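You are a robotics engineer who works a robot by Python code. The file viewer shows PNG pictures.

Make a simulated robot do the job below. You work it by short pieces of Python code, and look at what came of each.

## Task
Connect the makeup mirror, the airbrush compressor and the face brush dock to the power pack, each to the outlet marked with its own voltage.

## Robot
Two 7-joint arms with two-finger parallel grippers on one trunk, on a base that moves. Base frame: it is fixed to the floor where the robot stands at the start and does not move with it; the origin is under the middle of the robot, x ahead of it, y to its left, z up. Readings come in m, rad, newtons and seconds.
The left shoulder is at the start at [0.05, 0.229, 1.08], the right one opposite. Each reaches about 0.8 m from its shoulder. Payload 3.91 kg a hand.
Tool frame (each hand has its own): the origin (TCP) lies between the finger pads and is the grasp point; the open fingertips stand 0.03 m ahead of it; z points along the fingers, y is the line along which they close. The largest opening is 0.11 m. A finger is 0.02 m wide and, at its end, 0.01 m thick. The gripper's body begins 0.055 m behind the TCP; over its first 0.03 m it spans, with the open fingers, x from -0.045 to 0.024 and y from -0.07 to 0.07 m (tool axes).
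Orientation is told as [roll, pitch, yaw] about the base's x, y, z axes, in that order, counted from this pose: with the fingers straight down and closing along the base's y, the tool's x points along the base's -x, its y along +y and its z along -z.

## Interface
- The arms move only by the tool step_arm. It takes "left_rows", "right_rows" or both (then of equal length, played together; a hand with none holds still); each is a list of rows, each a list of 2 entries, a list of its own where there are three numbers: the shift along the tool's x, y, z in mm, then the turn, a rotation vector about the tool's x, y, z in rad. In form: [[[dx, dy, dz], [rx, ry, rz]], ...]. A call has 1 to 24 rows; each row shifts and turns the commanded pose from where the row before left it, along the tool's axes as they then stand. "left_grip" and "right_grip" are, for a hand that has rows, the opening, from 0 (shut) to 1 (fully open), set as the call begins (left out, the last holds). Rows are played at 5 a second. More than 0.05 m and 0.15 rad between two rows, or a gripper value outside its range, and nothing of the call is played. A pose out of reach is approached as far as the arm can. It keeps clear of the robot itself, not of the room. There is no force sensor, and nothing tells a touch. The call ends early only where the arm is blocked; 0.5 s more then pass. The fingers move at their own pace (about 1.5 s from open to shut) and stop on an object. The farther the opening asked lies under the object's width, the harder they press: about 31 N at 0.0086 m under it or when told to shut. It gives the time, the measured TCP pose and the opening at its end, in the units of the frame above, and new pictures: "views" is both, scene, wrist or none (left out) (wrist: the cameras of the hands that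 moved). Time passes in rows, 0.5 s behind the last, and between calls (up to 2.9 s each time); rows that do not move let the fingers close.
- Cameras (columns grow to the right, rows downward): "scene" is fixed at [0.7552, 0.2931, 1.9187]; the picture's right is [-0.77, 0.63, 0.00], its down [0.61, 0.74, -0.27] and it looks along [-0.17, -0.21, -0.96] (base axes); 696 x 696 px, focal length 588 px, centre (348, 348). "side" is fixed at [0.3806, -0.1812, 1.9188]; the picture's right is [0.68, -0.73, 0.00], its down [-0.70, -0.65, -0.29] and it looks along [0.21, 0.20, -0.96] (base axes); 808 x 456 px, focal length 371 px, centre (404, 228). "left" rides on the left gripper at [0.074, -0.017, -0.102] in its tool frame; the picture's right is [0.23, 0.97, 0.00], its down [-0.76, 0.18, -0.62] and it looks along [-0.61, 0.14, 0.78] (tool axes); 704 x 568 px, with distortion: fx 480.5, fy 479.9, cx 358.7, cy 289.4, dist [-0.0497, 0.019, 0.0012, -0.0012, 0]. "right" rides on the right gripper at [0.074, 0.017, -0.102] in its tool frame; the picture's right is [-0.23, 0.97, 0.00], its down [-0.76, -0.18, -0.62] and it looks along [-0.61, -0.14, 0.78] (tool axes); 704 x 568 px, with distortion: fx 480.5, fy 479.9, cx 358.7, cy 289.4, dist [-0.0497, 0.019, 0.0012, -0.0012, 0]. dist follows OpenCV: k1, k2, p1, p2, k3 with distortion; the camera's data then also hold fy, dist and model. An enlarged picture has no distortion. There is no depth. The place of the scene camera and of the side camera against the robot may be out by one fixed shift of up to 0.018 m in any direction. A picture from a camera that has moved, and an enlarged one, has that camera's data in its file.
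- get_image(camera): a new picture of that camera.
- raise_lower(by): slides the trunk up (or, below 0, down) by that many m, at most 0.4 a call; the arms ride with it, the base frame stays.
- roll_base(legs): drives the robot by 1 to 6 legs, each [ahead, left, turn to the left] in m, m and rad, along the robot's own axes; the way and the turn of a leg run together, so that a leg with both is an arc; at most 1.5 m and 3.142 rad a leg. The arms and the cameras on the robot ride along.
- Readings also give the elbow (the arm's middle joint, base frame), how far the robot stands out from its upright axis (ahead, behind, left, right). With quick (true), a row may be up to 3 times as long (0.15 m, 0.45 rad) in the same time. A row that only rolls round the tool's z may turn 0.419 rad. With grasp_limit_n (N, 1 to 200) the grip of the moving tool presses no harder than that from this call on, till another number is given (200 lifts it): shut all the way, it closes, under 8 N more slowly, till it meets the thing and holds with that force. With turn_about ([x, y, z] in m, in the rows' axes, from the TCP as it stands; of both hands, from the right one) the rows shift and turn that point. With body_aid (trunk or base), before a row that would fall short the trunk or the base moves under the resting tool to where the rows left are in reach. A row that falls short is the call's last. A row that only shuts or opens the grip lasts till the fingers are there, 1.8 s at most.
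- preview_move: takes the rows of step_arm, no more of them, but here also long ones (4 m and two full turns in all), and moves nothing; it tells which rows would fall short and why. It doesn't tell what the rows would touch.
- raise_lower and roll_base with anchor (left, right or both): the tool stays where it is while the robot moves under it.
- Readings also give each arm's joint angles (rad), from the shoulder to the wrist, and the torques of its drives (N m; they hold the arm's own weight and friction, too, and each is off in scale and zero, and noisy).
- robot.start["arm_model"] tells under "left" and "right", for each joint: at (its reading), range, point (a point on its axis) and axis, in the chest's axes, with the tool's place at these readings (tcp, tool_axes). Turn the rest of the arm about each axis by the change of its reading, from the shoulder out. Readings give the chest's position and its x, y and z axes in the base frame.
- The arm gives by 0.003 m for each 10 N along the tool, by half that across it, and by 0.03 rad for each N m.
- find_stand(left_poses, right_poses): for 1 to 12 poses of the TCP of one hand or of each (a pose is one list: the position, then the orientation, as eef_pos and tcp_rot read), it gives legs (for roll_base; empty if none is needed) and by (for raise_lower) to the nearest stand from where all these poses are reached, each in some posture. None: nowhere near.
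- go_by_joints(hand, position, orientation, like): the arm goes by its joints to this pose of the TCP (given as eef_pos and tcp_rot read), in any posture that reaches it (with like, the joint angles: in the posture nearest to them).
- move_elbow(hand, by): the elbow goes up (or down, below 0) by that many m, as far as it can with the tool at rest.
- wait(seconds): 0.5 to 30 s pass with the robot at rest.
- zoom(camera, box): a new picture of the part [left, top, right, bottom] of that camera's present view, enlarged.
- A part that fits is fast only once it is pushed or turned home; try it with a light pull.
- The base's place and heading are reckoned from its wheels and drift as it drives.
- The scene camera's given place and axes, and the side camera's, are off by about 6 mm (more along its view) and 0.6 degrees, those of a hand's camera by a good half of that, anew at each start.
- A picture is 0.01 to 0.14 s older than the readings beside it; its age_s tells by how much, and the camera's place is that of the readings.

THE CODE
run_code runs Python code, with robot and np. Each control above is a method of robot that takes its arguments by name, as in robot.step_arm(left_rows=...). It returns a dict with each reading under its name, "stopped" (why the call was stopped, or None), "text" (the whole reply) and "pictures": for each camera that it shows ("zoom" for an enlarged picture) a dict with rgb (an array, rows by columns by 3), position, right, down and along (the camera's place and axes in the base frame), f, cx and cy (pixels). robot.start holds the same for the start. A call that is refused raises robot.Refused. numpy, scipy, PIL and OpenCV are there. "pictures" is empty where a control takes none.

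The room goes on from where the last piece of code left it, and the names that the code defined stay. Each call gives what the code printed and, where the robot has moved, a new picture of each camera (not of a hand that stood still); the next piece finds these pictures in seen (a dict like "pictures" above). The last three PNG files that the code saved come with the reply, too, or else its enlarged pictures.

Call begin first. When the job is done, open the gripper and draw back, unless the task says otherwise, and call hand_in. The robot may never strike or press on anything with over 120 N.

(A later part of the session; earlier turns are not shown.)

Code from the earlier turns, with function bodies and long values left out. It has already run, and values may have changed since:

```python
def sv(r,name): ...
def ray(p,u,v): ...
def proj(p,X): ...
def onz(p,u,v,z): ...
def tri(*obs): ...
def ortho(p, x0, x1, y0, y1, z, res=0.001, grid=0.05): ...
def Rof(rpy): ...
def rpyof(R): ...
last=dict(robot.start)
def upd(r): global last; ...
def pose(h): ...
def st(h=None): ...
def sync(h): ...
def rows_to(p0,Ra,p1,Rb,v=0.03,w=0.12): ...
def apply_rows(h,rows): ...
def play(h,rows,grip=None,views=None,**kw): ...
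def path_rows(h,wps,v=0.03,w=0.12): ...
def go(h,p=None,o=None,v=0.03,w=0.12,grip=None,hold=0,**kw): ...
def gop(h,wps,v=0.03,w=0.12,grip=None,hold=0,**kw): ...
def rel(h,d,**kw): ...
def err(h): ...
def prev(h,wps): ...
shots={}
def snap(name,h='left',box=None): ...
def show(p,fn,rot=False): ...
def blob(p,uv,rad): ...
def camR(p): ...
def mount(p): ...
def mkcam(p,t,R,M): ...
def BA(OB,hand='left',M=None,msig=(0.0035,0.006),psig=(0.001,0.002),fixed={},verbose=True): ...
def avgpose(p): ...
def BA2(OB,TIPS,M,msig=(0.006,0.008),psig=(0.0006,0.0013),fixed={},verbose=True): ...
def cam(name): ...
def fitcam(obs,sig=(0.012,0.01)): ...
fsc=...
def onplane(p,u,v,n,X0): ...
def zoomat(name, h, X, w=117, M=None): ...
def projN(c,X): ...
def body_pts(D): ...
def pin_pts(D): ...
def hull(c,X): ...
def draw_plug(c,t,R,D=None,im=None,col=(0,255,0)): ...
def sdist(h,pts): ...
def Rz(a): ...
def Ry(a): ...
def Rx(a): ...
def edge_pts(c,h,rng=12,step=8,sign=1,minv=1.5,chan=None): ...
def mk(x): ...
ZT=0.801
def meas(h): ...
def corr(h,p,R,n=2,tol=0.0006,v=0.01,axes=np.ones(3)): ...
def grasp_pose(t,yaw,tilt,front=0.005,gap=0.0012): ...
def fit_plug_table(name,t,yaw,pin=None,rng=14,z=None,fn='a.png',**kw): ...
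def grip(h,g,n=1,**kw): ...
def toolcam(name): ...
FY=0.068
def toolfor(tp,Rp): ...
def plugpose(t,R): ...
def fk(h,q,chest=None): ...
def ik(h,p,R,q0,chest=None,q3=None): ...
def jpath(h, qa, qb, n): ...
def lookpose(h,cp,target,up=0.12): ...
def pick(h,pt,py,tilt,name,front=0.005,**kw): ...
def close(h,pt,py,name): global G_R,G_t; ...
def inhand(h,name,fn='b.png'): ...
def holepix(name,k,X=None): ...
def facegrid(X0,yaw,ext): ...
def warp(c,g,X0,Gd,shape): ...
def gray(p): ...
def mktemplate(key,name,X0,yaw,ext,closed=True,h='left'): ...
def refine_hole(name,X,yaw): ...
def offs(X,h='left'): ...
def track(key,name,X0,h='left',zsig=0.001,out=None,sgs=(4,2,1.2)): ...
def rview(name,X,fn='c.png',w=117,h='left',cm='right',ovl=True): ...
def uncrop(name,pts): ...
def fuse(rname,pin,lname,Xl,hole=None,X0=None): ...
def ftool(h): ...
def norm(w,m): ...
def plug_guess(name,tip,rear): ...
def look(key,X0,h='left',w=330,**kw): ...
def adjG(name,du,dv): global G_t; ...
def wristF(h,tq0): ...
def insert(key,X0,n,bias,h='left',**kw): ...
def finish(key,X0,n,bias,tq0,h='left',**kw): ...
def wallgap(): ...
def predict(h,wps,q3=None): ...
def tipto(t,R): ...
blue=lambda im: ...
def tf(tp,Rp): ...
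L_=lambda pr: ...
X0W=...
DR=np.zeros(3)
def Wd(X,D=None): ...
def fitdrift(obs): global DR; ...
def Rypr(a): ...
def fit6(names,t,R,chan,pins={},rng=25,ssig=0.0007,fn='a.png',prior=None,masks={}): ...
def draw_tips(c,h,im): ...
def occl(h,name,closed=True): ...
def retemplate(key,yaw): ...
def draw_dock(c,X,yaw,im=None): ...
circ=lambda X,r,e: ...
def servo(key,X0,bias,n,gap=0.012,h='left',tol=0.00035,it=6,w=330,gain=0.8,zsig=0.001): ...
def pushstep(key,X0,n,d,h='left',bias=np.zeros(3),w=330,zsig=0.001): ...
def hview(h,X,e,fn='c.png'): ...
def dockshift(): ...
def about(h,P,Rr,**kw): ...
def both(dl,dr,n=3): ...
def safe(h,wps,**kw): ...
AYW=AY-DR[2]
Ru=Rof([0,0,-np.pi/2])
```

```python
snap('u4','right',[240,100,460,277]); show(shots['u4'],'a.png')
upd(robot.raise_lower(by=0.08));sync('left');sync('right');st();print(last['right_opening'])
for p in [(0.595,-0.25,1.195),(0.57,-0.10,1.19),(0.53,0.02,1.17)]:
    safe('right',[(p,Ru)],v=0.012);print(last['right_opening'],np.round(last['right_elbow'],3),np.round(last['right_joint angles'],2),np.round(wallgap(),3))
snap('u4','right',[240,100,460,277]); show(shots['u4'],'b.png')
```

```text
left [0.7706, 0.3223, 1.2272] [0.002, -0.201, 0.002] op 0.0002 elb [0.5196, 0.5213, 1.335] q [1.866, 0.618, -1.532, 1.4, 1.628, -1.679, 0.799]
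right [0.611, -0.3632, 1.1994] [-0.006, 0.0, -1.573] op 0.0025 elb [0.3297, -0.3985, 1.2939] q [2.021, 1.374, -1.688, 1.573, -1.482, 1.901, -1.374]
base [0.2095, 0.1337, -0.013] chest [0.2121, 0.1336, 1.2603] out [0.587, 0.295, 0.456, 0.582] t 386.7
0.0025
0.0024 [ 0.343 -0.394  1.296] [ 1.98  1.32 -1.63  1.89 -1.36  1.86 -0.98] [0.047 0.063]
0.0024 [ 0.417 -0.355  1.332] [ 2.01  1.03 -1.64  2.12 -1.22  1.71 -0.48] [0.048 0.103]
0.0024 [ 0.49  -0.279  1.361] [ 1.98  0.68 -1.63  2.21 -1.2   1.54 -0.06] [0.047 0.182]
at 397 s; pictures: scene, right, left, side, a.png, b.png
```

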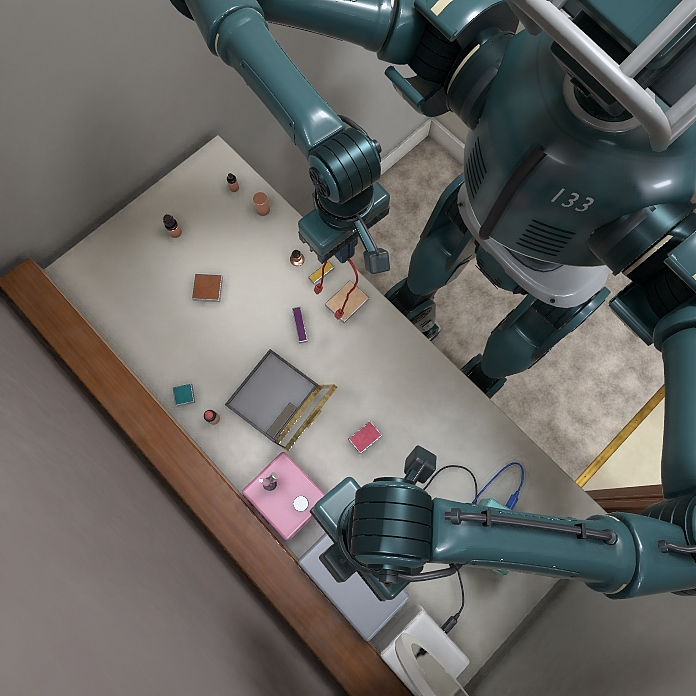

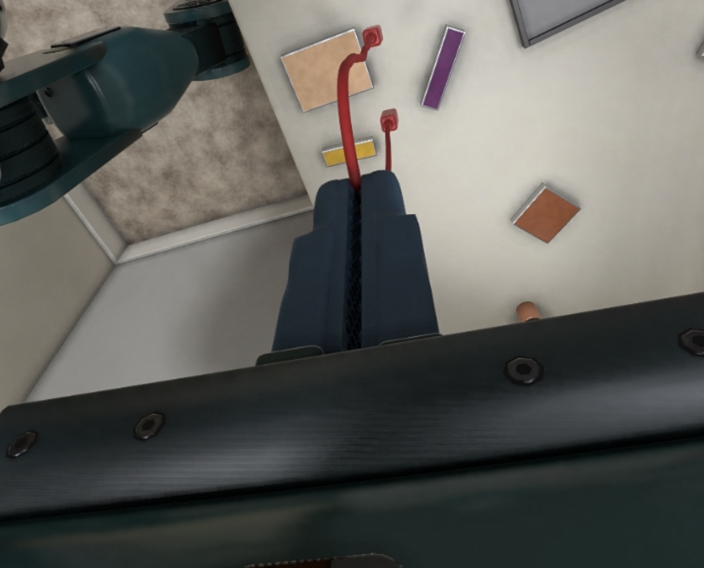

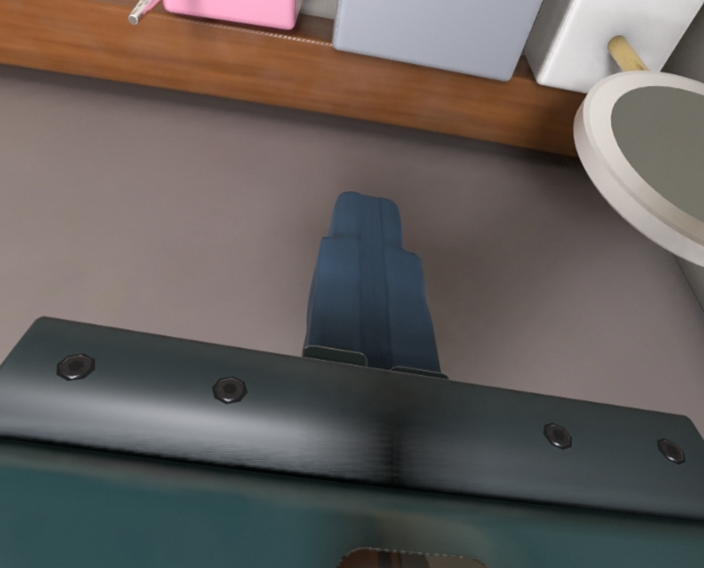

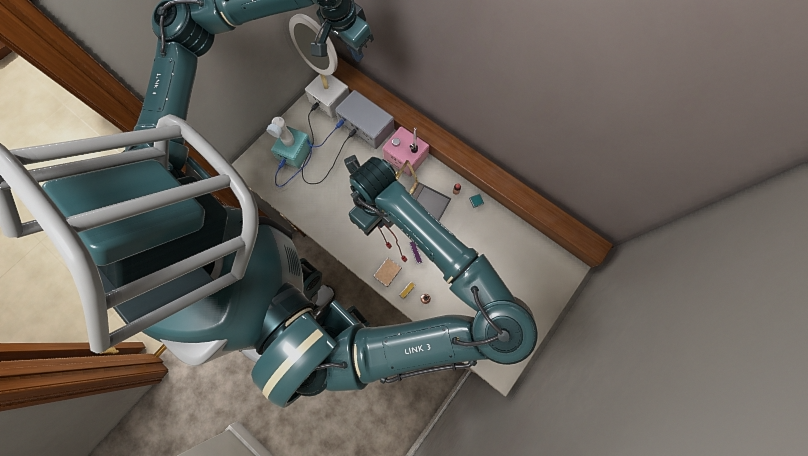

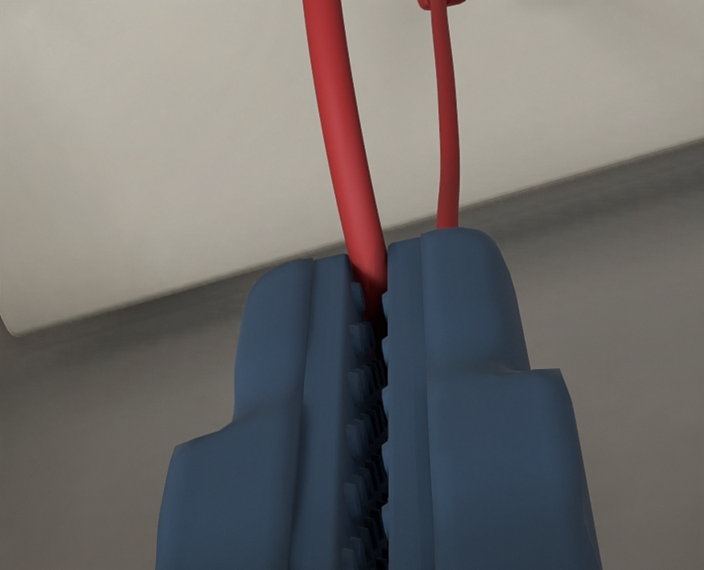

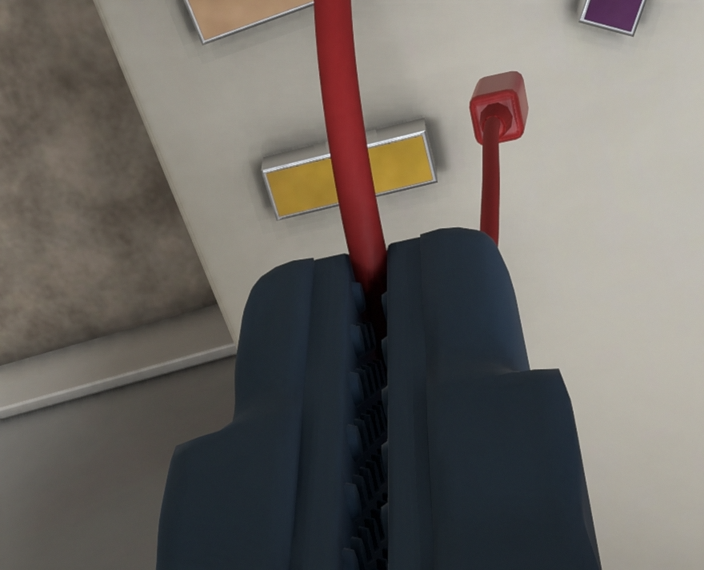

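```python
dd=np.array([np.cos(1.3),np.sin(1.3),0]);T0=np.array([0.546,0.316,0]);Rl=Rof([0,0,1.3-np.pi/2])
lay=[(T0-dd*s+[0,0,z],Rl) for s,z in [(0,1.125),(0.02,1.103),(0.065,1.083),(0.11,1.057),(0.168,1.012),(0.217,0.957),(0.248,0.90),(0.262,0.85),(0.264,0.836)]]
wps=[((0.53,0.15,1.15),Rl)]+lay
predict('right',wps)
print(robot.preview_move(right_rows=path_rows('right',wps,v=0.3,w=0.8))['text'])
predict('left',[((0.80,0.33,1.26),[0,-0.1,0.0]),((0.79,0.34,1.26),[0,0,-1.2])])
```

```text
[0.53 0.15 1.15] q [ 1.92  0.22 -1.63  1.95 -1.25  1.47 -1.18] err 0.000 elbow [ 0.548 -0.149  1.365] wrist [0.53 0.15 1.34]
[0.546 0.316 1.125] q [ 1.82 -0.32 -1.63  1.33 -1.31  1.5  -1.25] err 0.000 elbow [0.541 0.016 1.331] wrist [0.546 0.316 1.315]
[0.541 0.297 1.103] q [ 1.75 -0.26 -1.63  1.44 -1.39  1.49 -1.2 ] err 0.000 elbow [ 0.551 -0.003  1.312] wrist [0.541 0.297 1.293]
[0.529 0.253 1.083] q [ 1.68 -0.12 -1.63  1.66 -1.47  1.49 -1.12] err 0.000 elbow [ 0.564 -0.044  1.294] wrist [0.529 0.253 1.273]
[0.517 0.21  1.057] q [ 1.58  0.01 -1.63  1.84 -1.57  1.51 -1.05] err 0.000 elbow [ 0.57  -0.085  1.264] wrist [0.517 0.21  1.247]
[0.501 0.154 1.012] q [ 1.39  0.19 -1.63  2.04 -1.77  1.57 -1.03] err 0.000 elbow [ 0.562 -0.14   1.206] wrist [0.501 0.154 1.202]
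[0.488 0.107 0.957] q [ 1.16  0.36 -1.63  2.14 -2.    1.61 -1.1 ] err 0.000 elbow [ 0.531 -0.191  1.143] wrist [0.488 0.107 1.147]
[0.48  0.077 0.9  ] q [ 0.96  0.47 -1.63  2.14 -2.21  1.59 -1.21] err 0.000 elbow [ 0.491 -0.223  1.097] wrist [0.48  0.077 1.09 ]
[0.476 0.064 0.85 ] q [ 0.82  0.52 -1.63  2.06 -2.35  1.52 -1.3 ] err 0.000 elbow [ 0.462 -0.235  1.07 ] wrist [0.476 0.064 1.04 ]
[0.475 0.062 0.836] q [ 0.79  0.52 -1.63  2.03 -2.38  1.49 -1.32] err 0.000 elbow [ 0.455 -0.236  1.064] wrist [0.475 0.062 1.026]
every row is in reach
[0.8  0.33 1.26] q [ 1.9   0.47 -1.53  1.04  1.68 -1.8   0.6 ] err 0.000 elbow [0.537 0.479 1.355] wrist [0.781 0.33  1.449]
[0.79 0.34 1.26] q [ 1.9   0.46 -1.53  0.98  1.72 -1.88 -0.64] err 0.000 elbow [0.539 0.475 1.355] wrist [0.79 0.34 1.45]
at 398 s; pictures: scene, side
```

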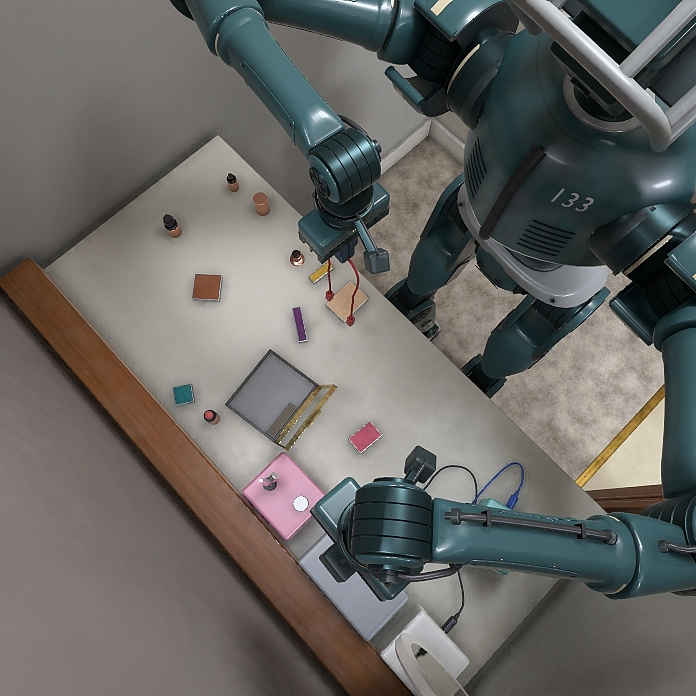

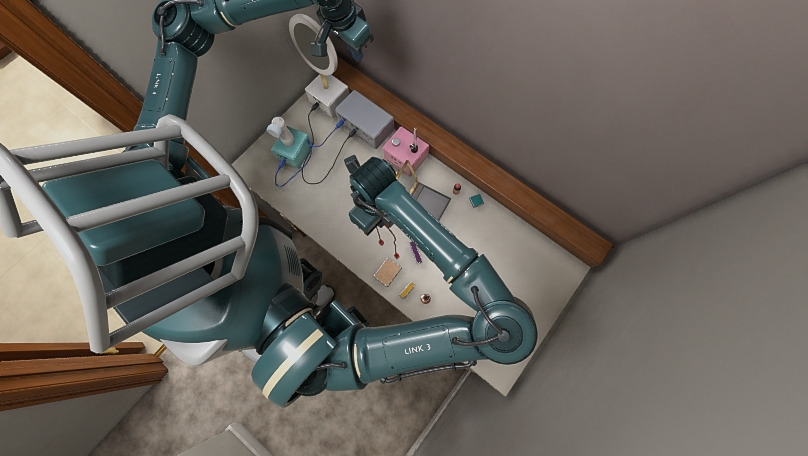

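```python
safe('left',[((0.80,0.33,1.26),[0,-0.1,0.0])],v=0.02)
safe('right',[wps[0],(T0+[0,0,1.135],Rl)],v=0.008,w=0.06,hold=2);st()
upd(robot.wait(seconds=4))
snap('w1','right');show(shots['w1'],'a.png')
snap('sd2','side',[290,100,430,260]); show(shots['sd2'],'b.png')
```

```text
left [0.7969, 0.3304, 1.261] [0.001, -0.101, 0.002] op 0.0002 elb [0.5373, 0.4824, 1.354] q [1.901, 0.471, -1.52, 1.051, 1.672, -1.805, 0.613]
right [0.5456, 0.3166, 1.1373] [0.002, -0.005, -0.274] op 0.0024 elb [0.5423, 0.0147, 1.3246] q [1.803, -0.318, -1.566, 1.326, -1.344, 1.559, -1.241]
base [0.2095, 0.1337, -0.013] chest [0.2128, 0.1337, 1.2596] out [0.622, 0.295, 0.415, 0.295] t 409.4
at 414 s; pictures: scene, right, left, side, a.png, b.png
```

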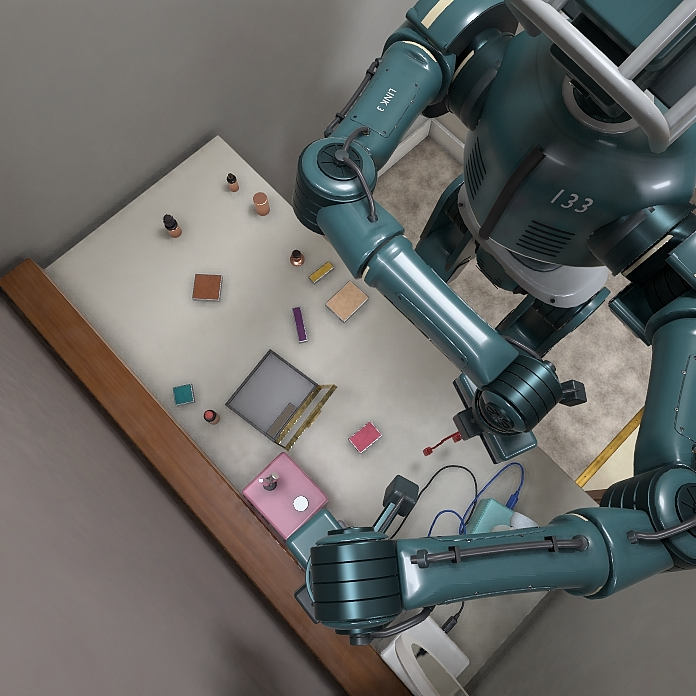

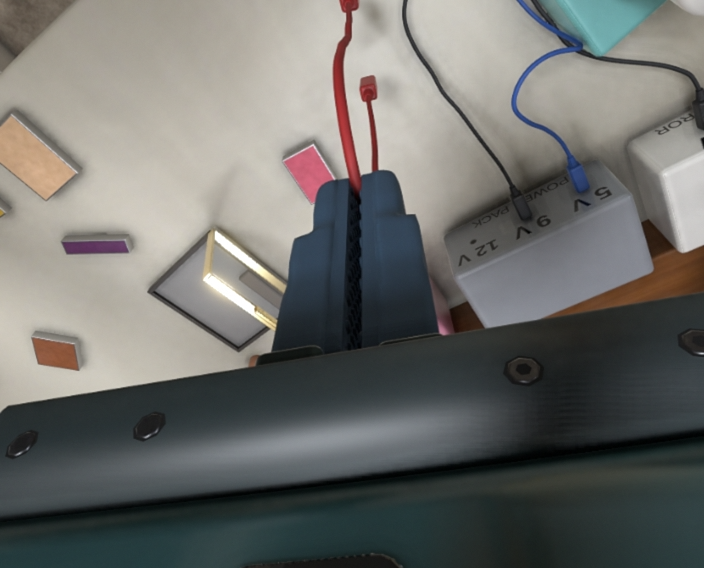

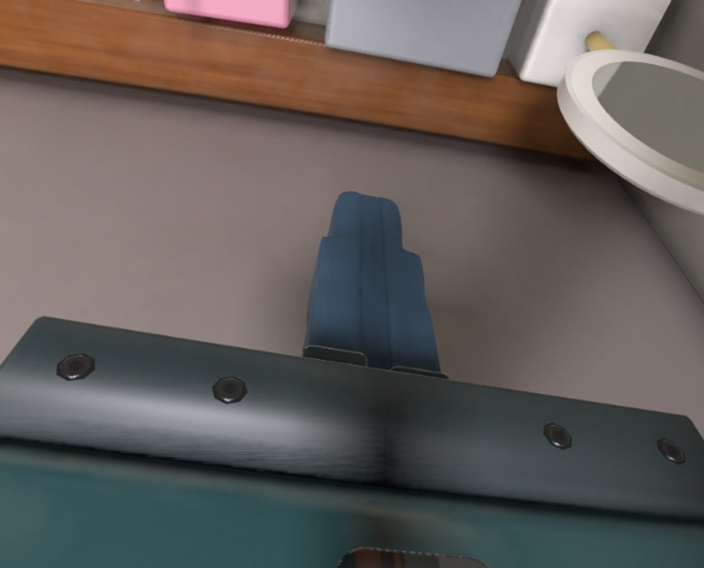

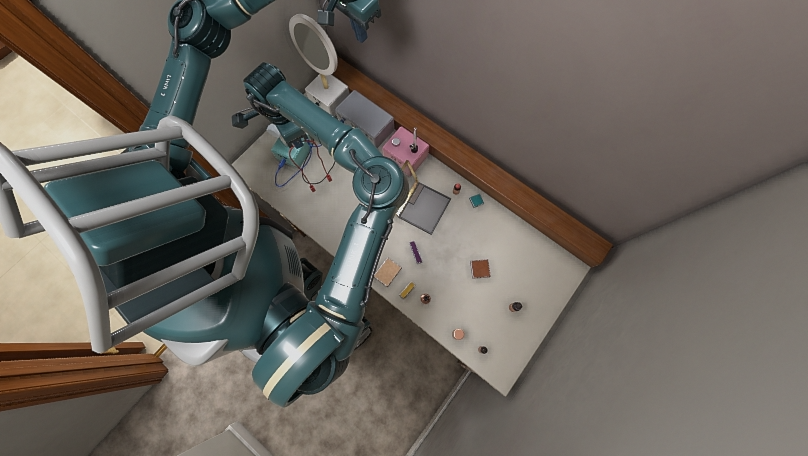

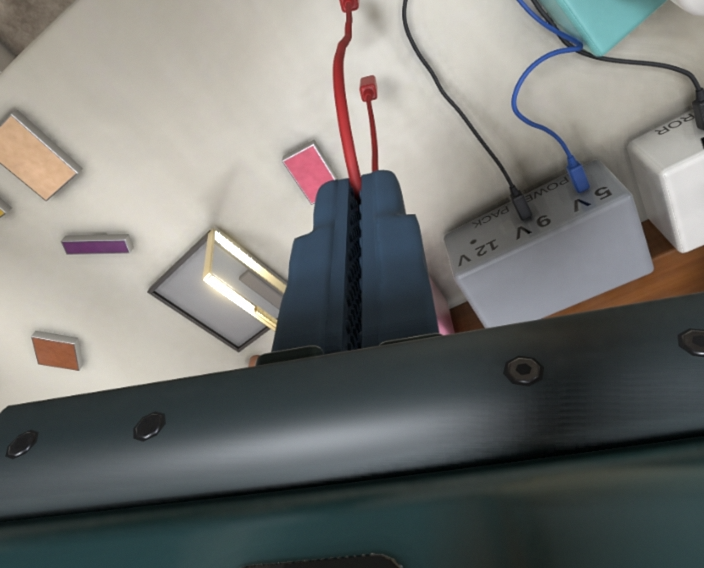

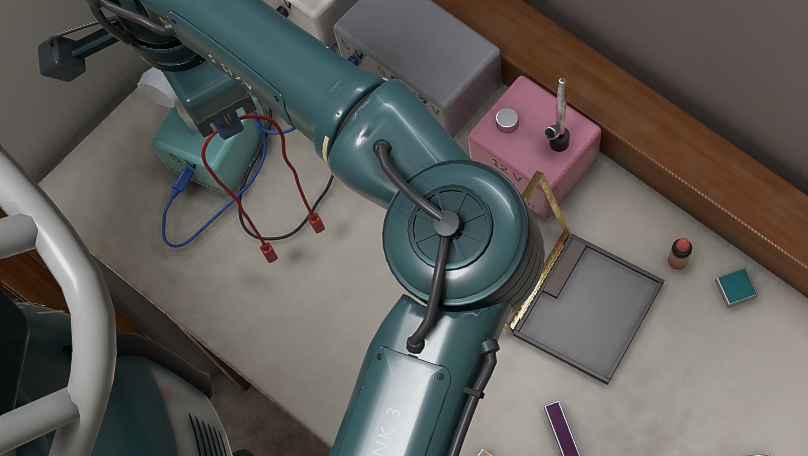

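```python
safe('right',lay[:5],v=0.008,hold=1);st()
snap('sc2','scene',[330,330,530,530]);show(shots['sc2'],'a.png')
```

```text
left [0.7969, 0.3305, 1.2609] [-0.001, -0.101, 0.002] op 0.0002 elb [0.5358, 0.4807, 1.3525] q [1.906, 0.468, -1.52, 1.044, 1.674, -1.81, 0.609]
right [0.5015, 0.1541, 1.0139] [0.004, -0.005, -0.274] op 0.0024 elb [0.5688, -0.128, 1.2828] q [1.669, 0.152, -1.831, 2.047, -1.602, 1.309, -0.995]
base [0.2095, 0.1337, -0.013] chest [0.2116, 0.1329, 1.2573] out [0.622, 0.295, 0.414, 0.321] t 420.6
at 421 s; pictures: scene, right, side, a.png
```

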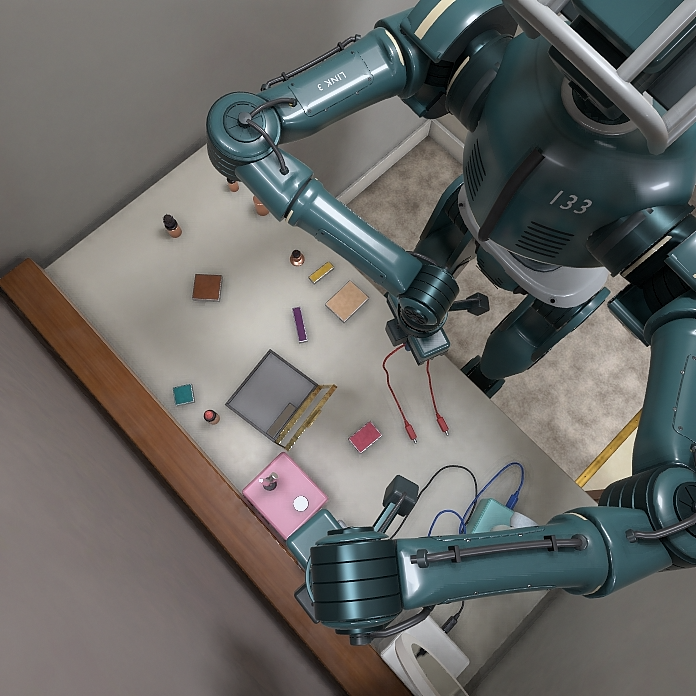

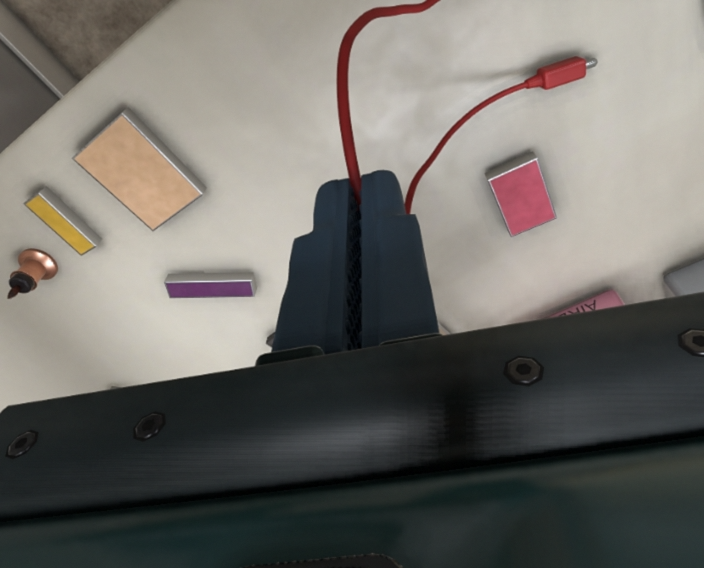

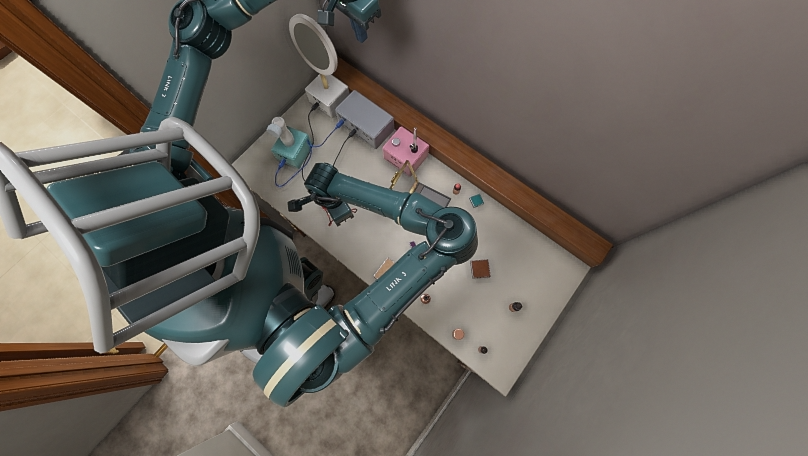

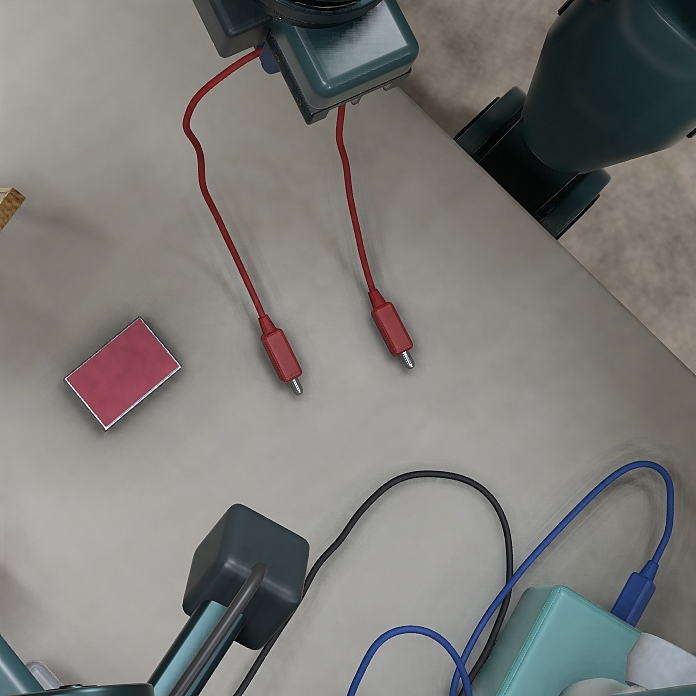

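```python
l2=[(p+np.array([dx,0.003,0]),R) for (p,R),dx in zip(lay[5:],(0.008,0.015,0.02,0.02))]
safe('right',l2,v=0.008,hold=1);st()
grip('right',0.18,n=2)
rel('right',[0,0,0.04],v=0.008)
safe('right',[((0.53,0.06,0.98),Rl)],v=0.02,hold=1);st();print(wallgap())
s2=robot.get_image(camera='scene')['pictures']['scene'];show(ortho(fsc(s2),0.38,0.9,-0.05,0.65,ZT+0.003,res=0.0008),'a.png')
```

```text
left [0.7969, 0.3306, 1.2609] [-0.001, -0.101, 0.002] op 0.0002 elb [0.5357, 0.4812, 1.3541] q [1.901, 0.471, -1.52, 1.051, 1.674, -1.805, 0.613]
right [0.4971, 0.0646, 0.8375] [0.002, -0.005, -0.274] op 0.0024 elb [0.5464, -0.1852, 1.1861] q [1.361, 0.332, -2.199, 1.983, -2.096, 1.051, -1.025]
base [0.2095, 0.1337, -0.013] chest [0.2131, 0.1326, 1.2598] out [0.622, 0.295, 0.415, 0.381] t 426.6
left [0.7969, 0.3306, 1.2609] [-0.001, -0.101, 0.002] op 0.0002 elb [0.5367, 0.4804, 1.355] q [1.897, 0.475, -1.522, 1.058, 1.672, -1.799, 0.616]
right [0.5293, 0.0603, 0.9817] [0.002, -0.003, -0.268] op 0.0202 elb [0.5441, -0.2187, 1.2839] q [1.67, 0.449, -2.0, 2.155, -1.717, 1.201, -1.173]
base [0.2095, 0.1337, -0.013] chest [0.2124, 0.1329, 1.2621] out [0.622, 0.295, 0.416, 0.413] t 430.7
(0.08730000000000004, 0.23570000000000002)
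at 431 s; pictures: scene, right, side, a.png
```

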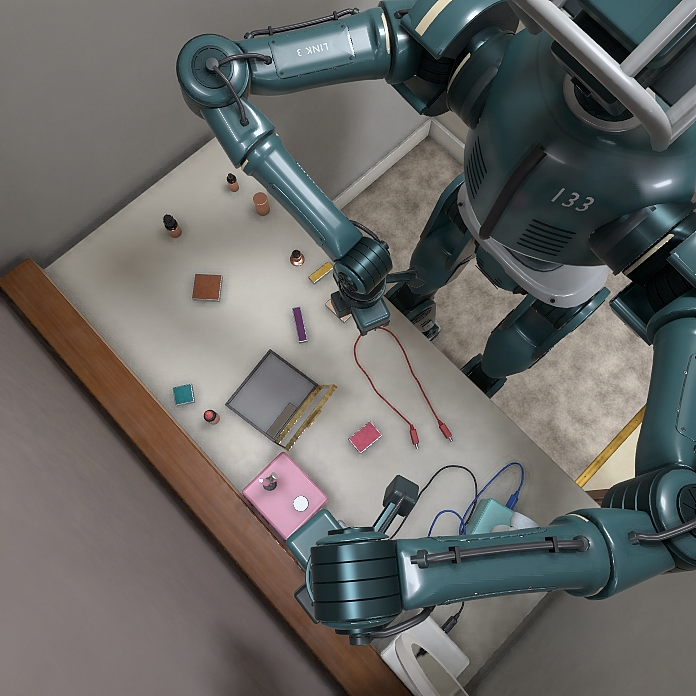

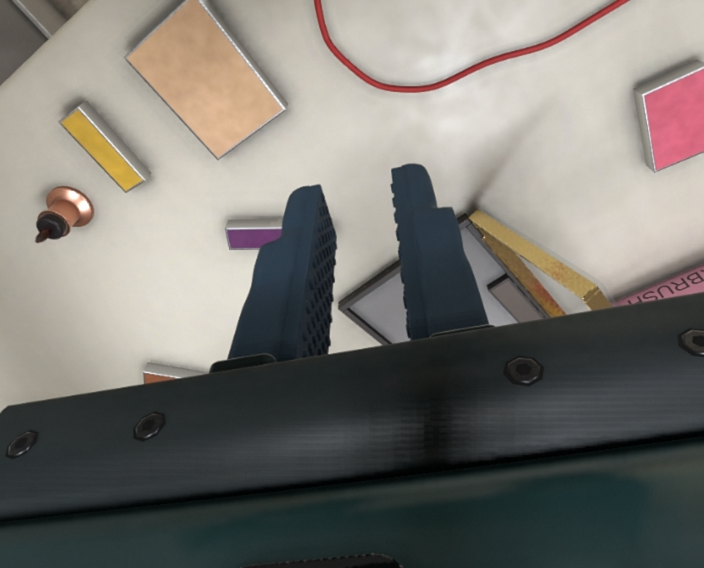

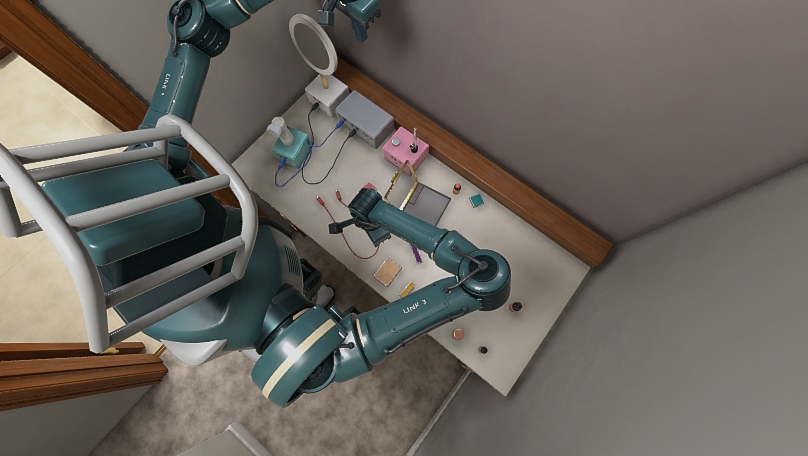

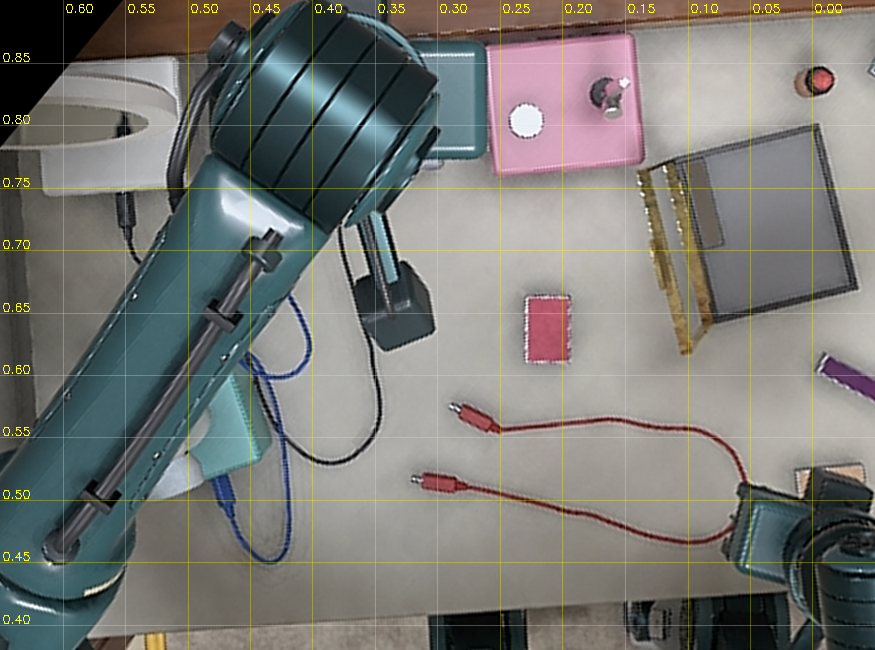

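```python
safe('right',[((0.58,0.07,1.10),[0,-0.2,0.1]),((0.68,0.13,1.15),[0,-0.45,0.6])],v=0.025,grip=1.0);st()
o=last['stands out'];print('right gap after shift',0.0-o[3]+0.515)
if 0.0-o[3]+0.515>0.06:
    upd(robot.roll_base(legs=[[0.0017,-0.13,0]]));sync('left');sync('right')
    upd(robot.raise_lower(by=-0.08));sync('left');sync('right');st();print(wallgap())
```

```text
left [0.7968, 0.3306, 1.261] [-0.001, -0.103, 0.002] op 0.0002 elb [0.5389, 0.4804, 1.3488] q [1.901, 0.471, -1.52, 1.052, 1.672, -1.805, 0.613]
right [0.6801, 0.1321, 1.1542] [-0.003, -0.455, 0.605] op 0.1099 elb [0.5356, -0.2056, 1.3515] q [1.901, 0.41, -1.737, 1.848, -1.635, 1.15, -2.271]
base [0.2094, 0.1337, -0.013] chest [0.213, 0.1329, 1.2598] out [0.622, 0.295, 0.415, 0.393] t 433.8
right gap after shift 0.122
left [0.7965, 0.2027, 1.1823] [-0.002, -0.103, 0.004] op 0.0002 elb [0.5355, 0.3528, 1.274] q [1.906, 0.469, -1.527, 1.047, 1.679, -1.803, 0.611]
right [0.6784, 0.0031, 1.0735] [-0.002, -0.457, 0.604] op 0.1099 elb [0.536, -0.332, 1.2699] q [1.902, 0.412, -1.735, 1.847, -1.634, 1.154, -2.271]
base [0.2151, 0.0025, -0.013] chest [0.2114, 0.0033, 1.1797] out [0.621, 0.295, 0.414, 0.393] t 436.9
(0.22050000000000003, 0.1245)
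at 437 s; pictures: scene, right, left, side
```

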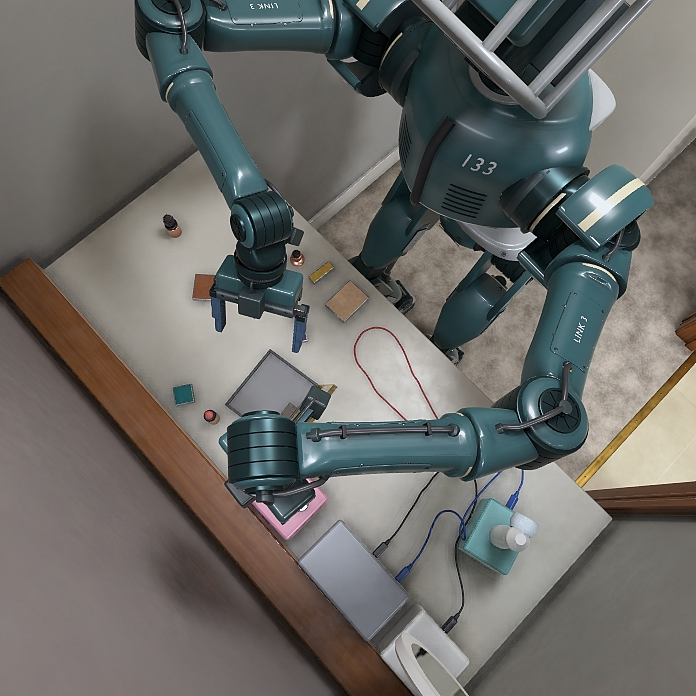

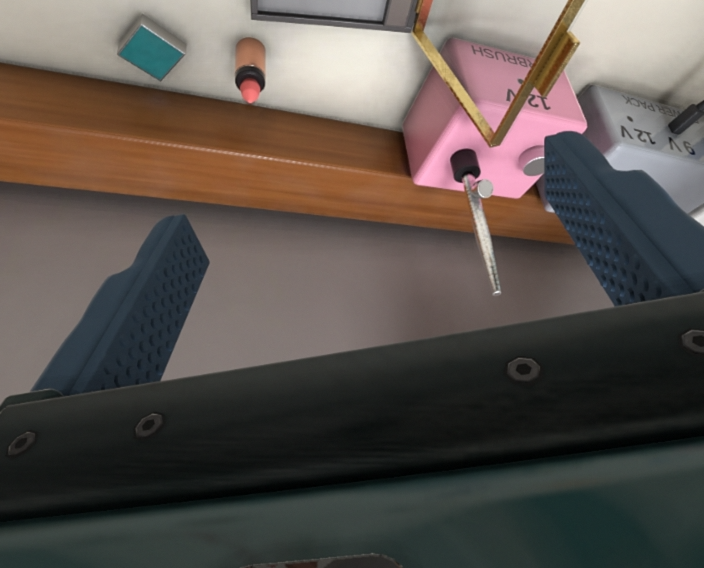

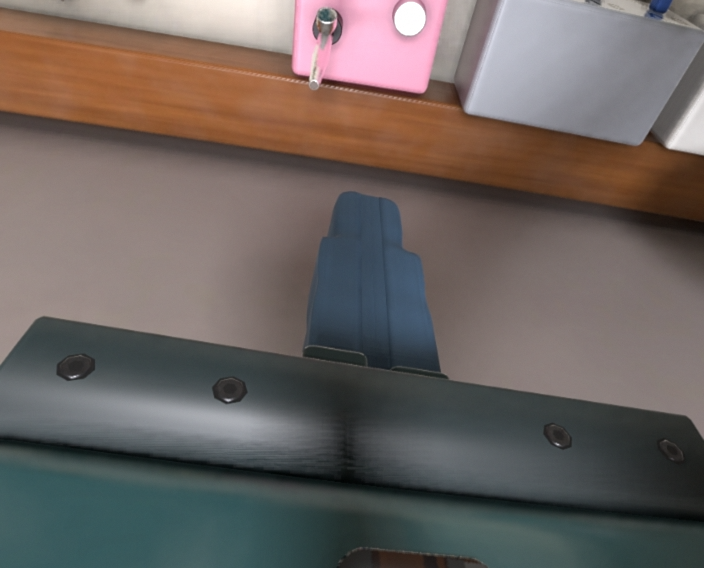

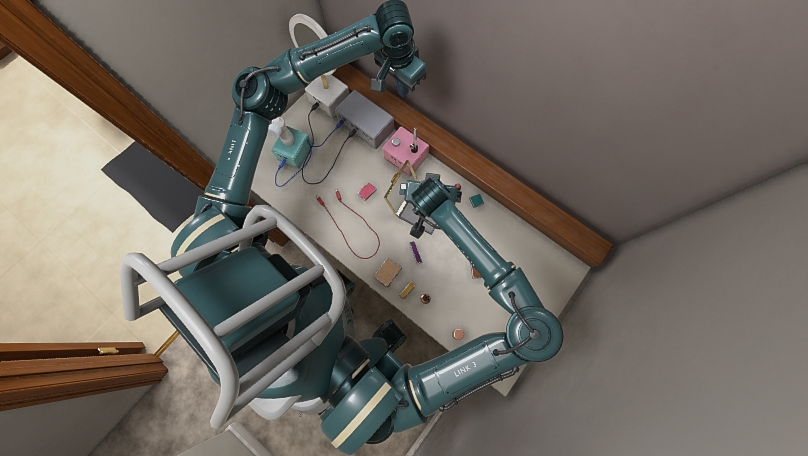

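```python
safe('left',[((0.72,0.25,1.12),[0,-0.2,0.0]),((0.69,0.275,0.965),[0,-0.25,0.0])],v=0.025,hold=2);print(np.round(last['left_elbow'],3),np.round(last['left_joint angles'],2),wallgap())
snap('lb','left');c=cam('lb');print(proj(c,Wd(X0W['air'])),proj(c,Wd(X0W['p12'])))
pw,Rw=lookpose('right',np.array([0.585,-0.03,1.01]),Wd(X0W['air']),up=0.42);print(pw,rpyof(Rw),pw+0.03*Rw[:,2]+0.065*Rw[:,1],pw+0.03*Rw[:,2]-0.065*Rw[:,1])
predict('right',[(pw,Rw)])
print(robot.preview_move(right_rows=path_rows('right',[(pw,Rw)],v=0.3,w=0.8))['text'])
```

```text
[0.439 0.492 1.175] [ 1.52  1.06 -1.62  1.92  1.32 -1.33  0.91] (0.08150000000000002, 0.1245)
[208.0541 158.9201] [428.3919 203.6839]
[0.6657 0.0638 0.9857] [ 0.     -0.7754  0.9898] [0.6229 0.117  0.9643] [0.7316 0.0457 0.9643]
[0.666 0.064 0.986] q [ 1.55  0.43 -1.74  1.92 -2.16  0.76 -2.4 ] err 0.000 elbow [ 0.547 -0.34   1.172] wrist [ 0.593 -0.047  1.121]
every row is in reach
at 440 s; pictures: scene, left, side
```

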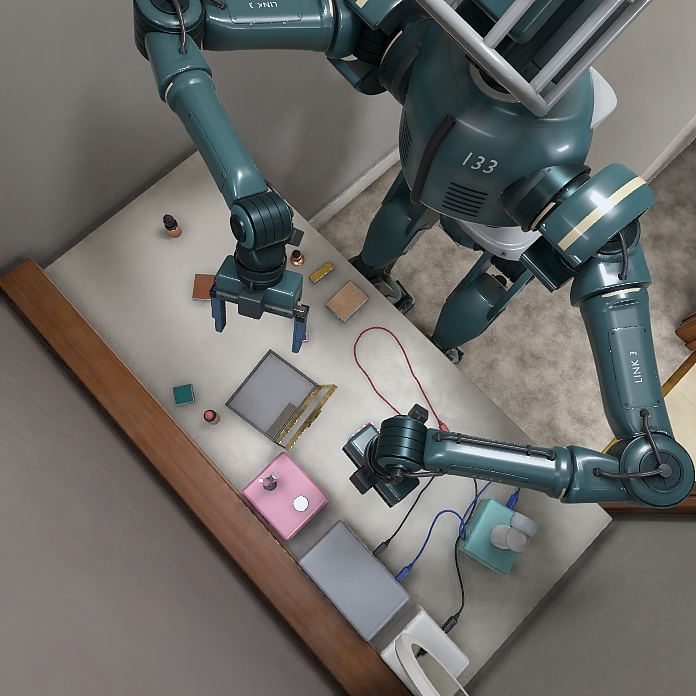

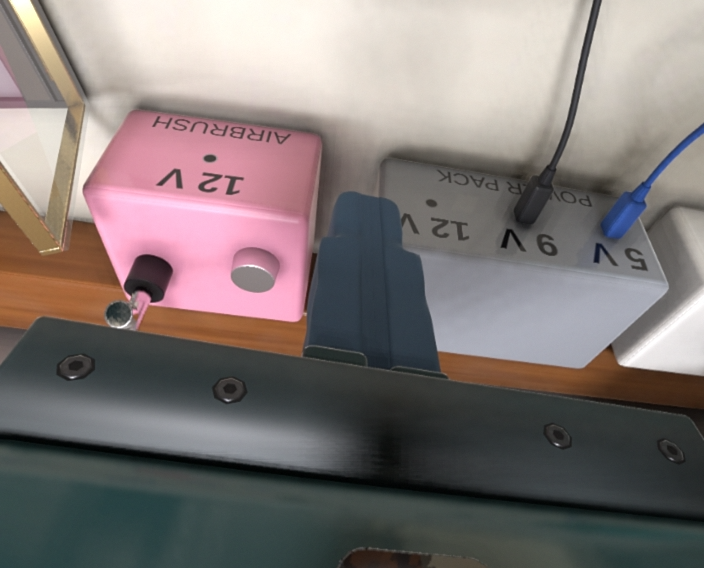

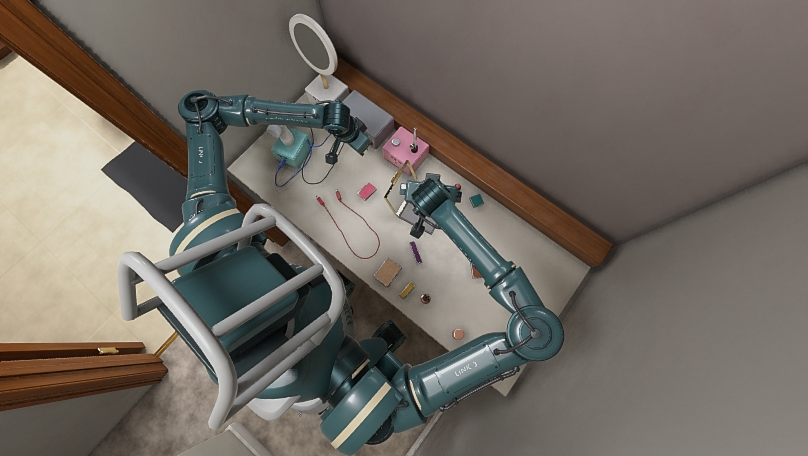

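```python
snap('rb0','right')
fitdrift([('lb','air',(209,158)),('lb','p12',(431,203)),('rb0','p12',(630,119)),('rb0','air',(521,82))])
FYn=FY+DR[2]; nF=Rz(FYn)@[1,0,0]; AYn=AYW+DR[2]; nA=Rz(AYn)@[1,0,0]
retemplate('p12',FYn);retemplate('air',AYn);print(FYn,AYn)
safe('right',[(pw,Rw)],v=0.02,grip=0.0,hold=2);print(wallgap())
snap('rb','right');Xa=Wd(X0W['air']);print(Xa)
zoomat('rz','right',Xa,w=160);show(shots['rz'],'a.png',rot=True)
print('lid far top',tri((cam('lb'),52,253),(cam('rb0'),494,146)))
print('cup',tri((cam('lb'),119,316),(cam('rb0'),485,188)))
print('knob',tri((cam('lb'),253,274),(cam('rb0'),538,163)))
print('pack corner',tri((cam('lb'),667,286),(cam('la'),673,300)), onz(cam('lb'),667,286,0.875))
```

```text
drift [-0.0014  0.0003 -0.0011] [-0.1 -0.2 -0.8 -0.1  0.2 -0.1  1.2  1.2]
0.0669177622758092 0.08616744270010009
(0.08150000000000002, 0.1205)
[0.7616 0.201  0.8411]
lid far top (array([0.7632, 0.1527, 0.9188]), [0.0006, 0.0006])
cup (array([0.8036, 0.1742, 0.92  ]), [0.0012, 0.0012])
knob (array([0.7982, 0.234 , 0.8845]), [0.0007, 0.0007])
pack corner (array([0.7472, 0.4521, 0.8845]), [0.0001, 0.0001]) [0.7565 0.4636 0.875 ]
at 442 s; pictures: scene, right, side, a.png
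```

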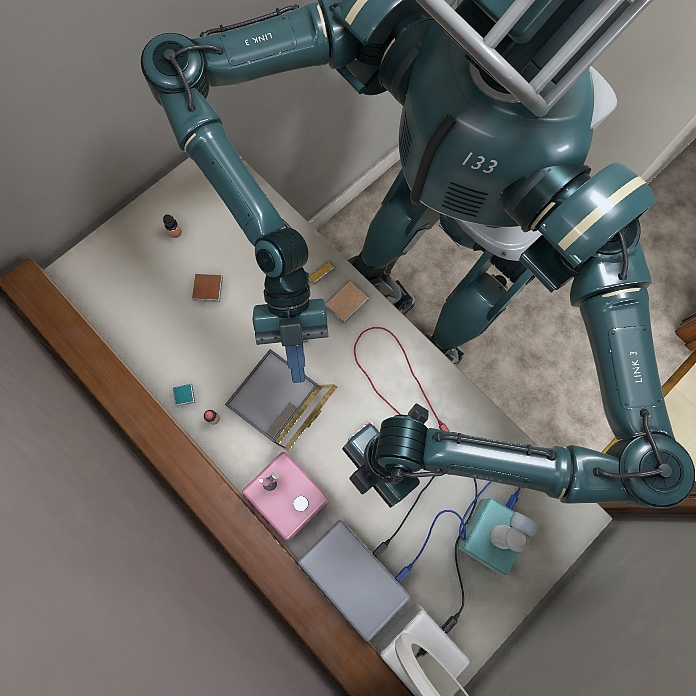

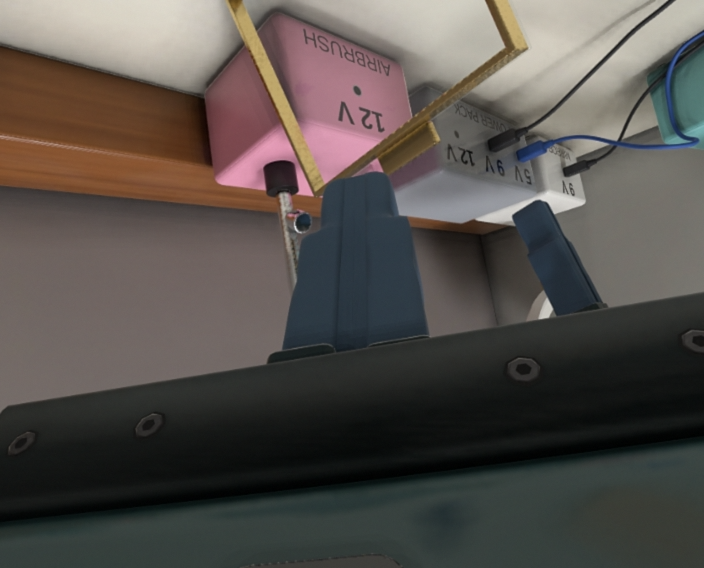

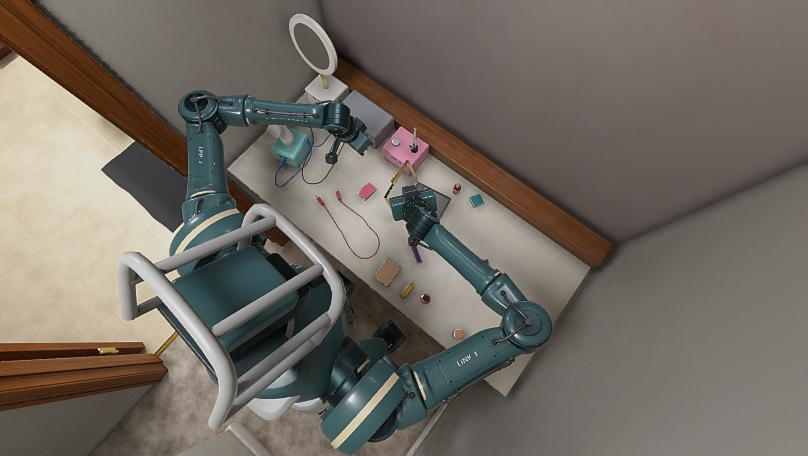

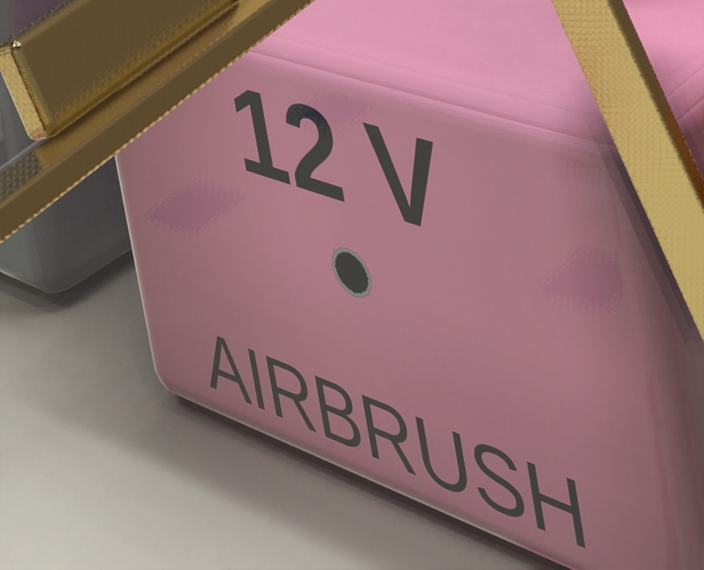

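```python
a,b=cam('rb'),cam('rb0')
print('far top',tri((a,319,196),(b,494,146),(cam('lb'),52,253)))
print('tab near',tri((a,439,140),(b,579,44)),tri((a,430,121),(b,571,31)))
print('tab far',tri((a,386,174),(b,546,95)))
print('near top',onz(a,526,48,0.92))
red=lambda im:im[...,1]+im[...,2]-im[...,0]
pt=np.array([0.571,0.281,ZT+0.0057]);py=1.05
gp,gR=grasp_pose(pt,py,0.2,0.008);print(gp)
wps=[((0.62,0.27,0.98),[0,-0.2,0.6]),(gp+[0,0,0.06],gR)]
predict('left',wps+[(gp,gR)])
```

```text
far top (array([0.763 , 0.1527, 0.9199]), [0.0014, 0.0013, 0.0005])
tab near (array([0.6765, 0.1394, 0.9293]), [0.0001, 0.0001]) (array([0.676 , 0.1356, 0.9219]), [0.0005, 0.0005])
tab far (array([0.7086, 0.1442, 0.9309]), [0.0008, 0.0008])
near top [0.6298 0.1251 0.92  ]
[0.5592 0.2604 0.8336]
[0.62 0.27 0.98] q [ 1.56  1.11 -1.62  2.15  1.34 -1.54  1.66] err 0.000 elbow [0.424 0.5   1.181] wrist [0.589 0.249 1.166]
[0.559 0.26  0.894] q [ 1.26  1.1  -1.62  2.27  1.09 -1.54  2.28] err 0.000 elbow [0.42  0.498 1.133] wrist [0.54  0.228 1.08 ]
[0.559 0.26  0.834] q [ 1.08  1.05 -1.62  2.17  0.94 -1.46  2.28] err 0.000 elbow [0.419 0.49  1.101] wrist [0.54  0.228 1.02 ]
at 442 s; pictures: none, as the robot has not moved
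```

```python
safe('left',wps,v=0.02,grip=0.33,hold=1);print(np.round(last['left_elbow'],3),np.round(last['left_joint angles'],2),wallgap())
zoomat('z1','left',pt,w=300); show(draw_plug(cam('z1'),pt,Rz(py)),'a.png')
```

```text
[0.426 0.497 1.145] [ 1.36  1.08 -1.74  2.26  1.11 -1.49  2.3 ] (0.07950000000000002, 0.1205)
at 444 s; pictures: scene, left, side, a.png
```

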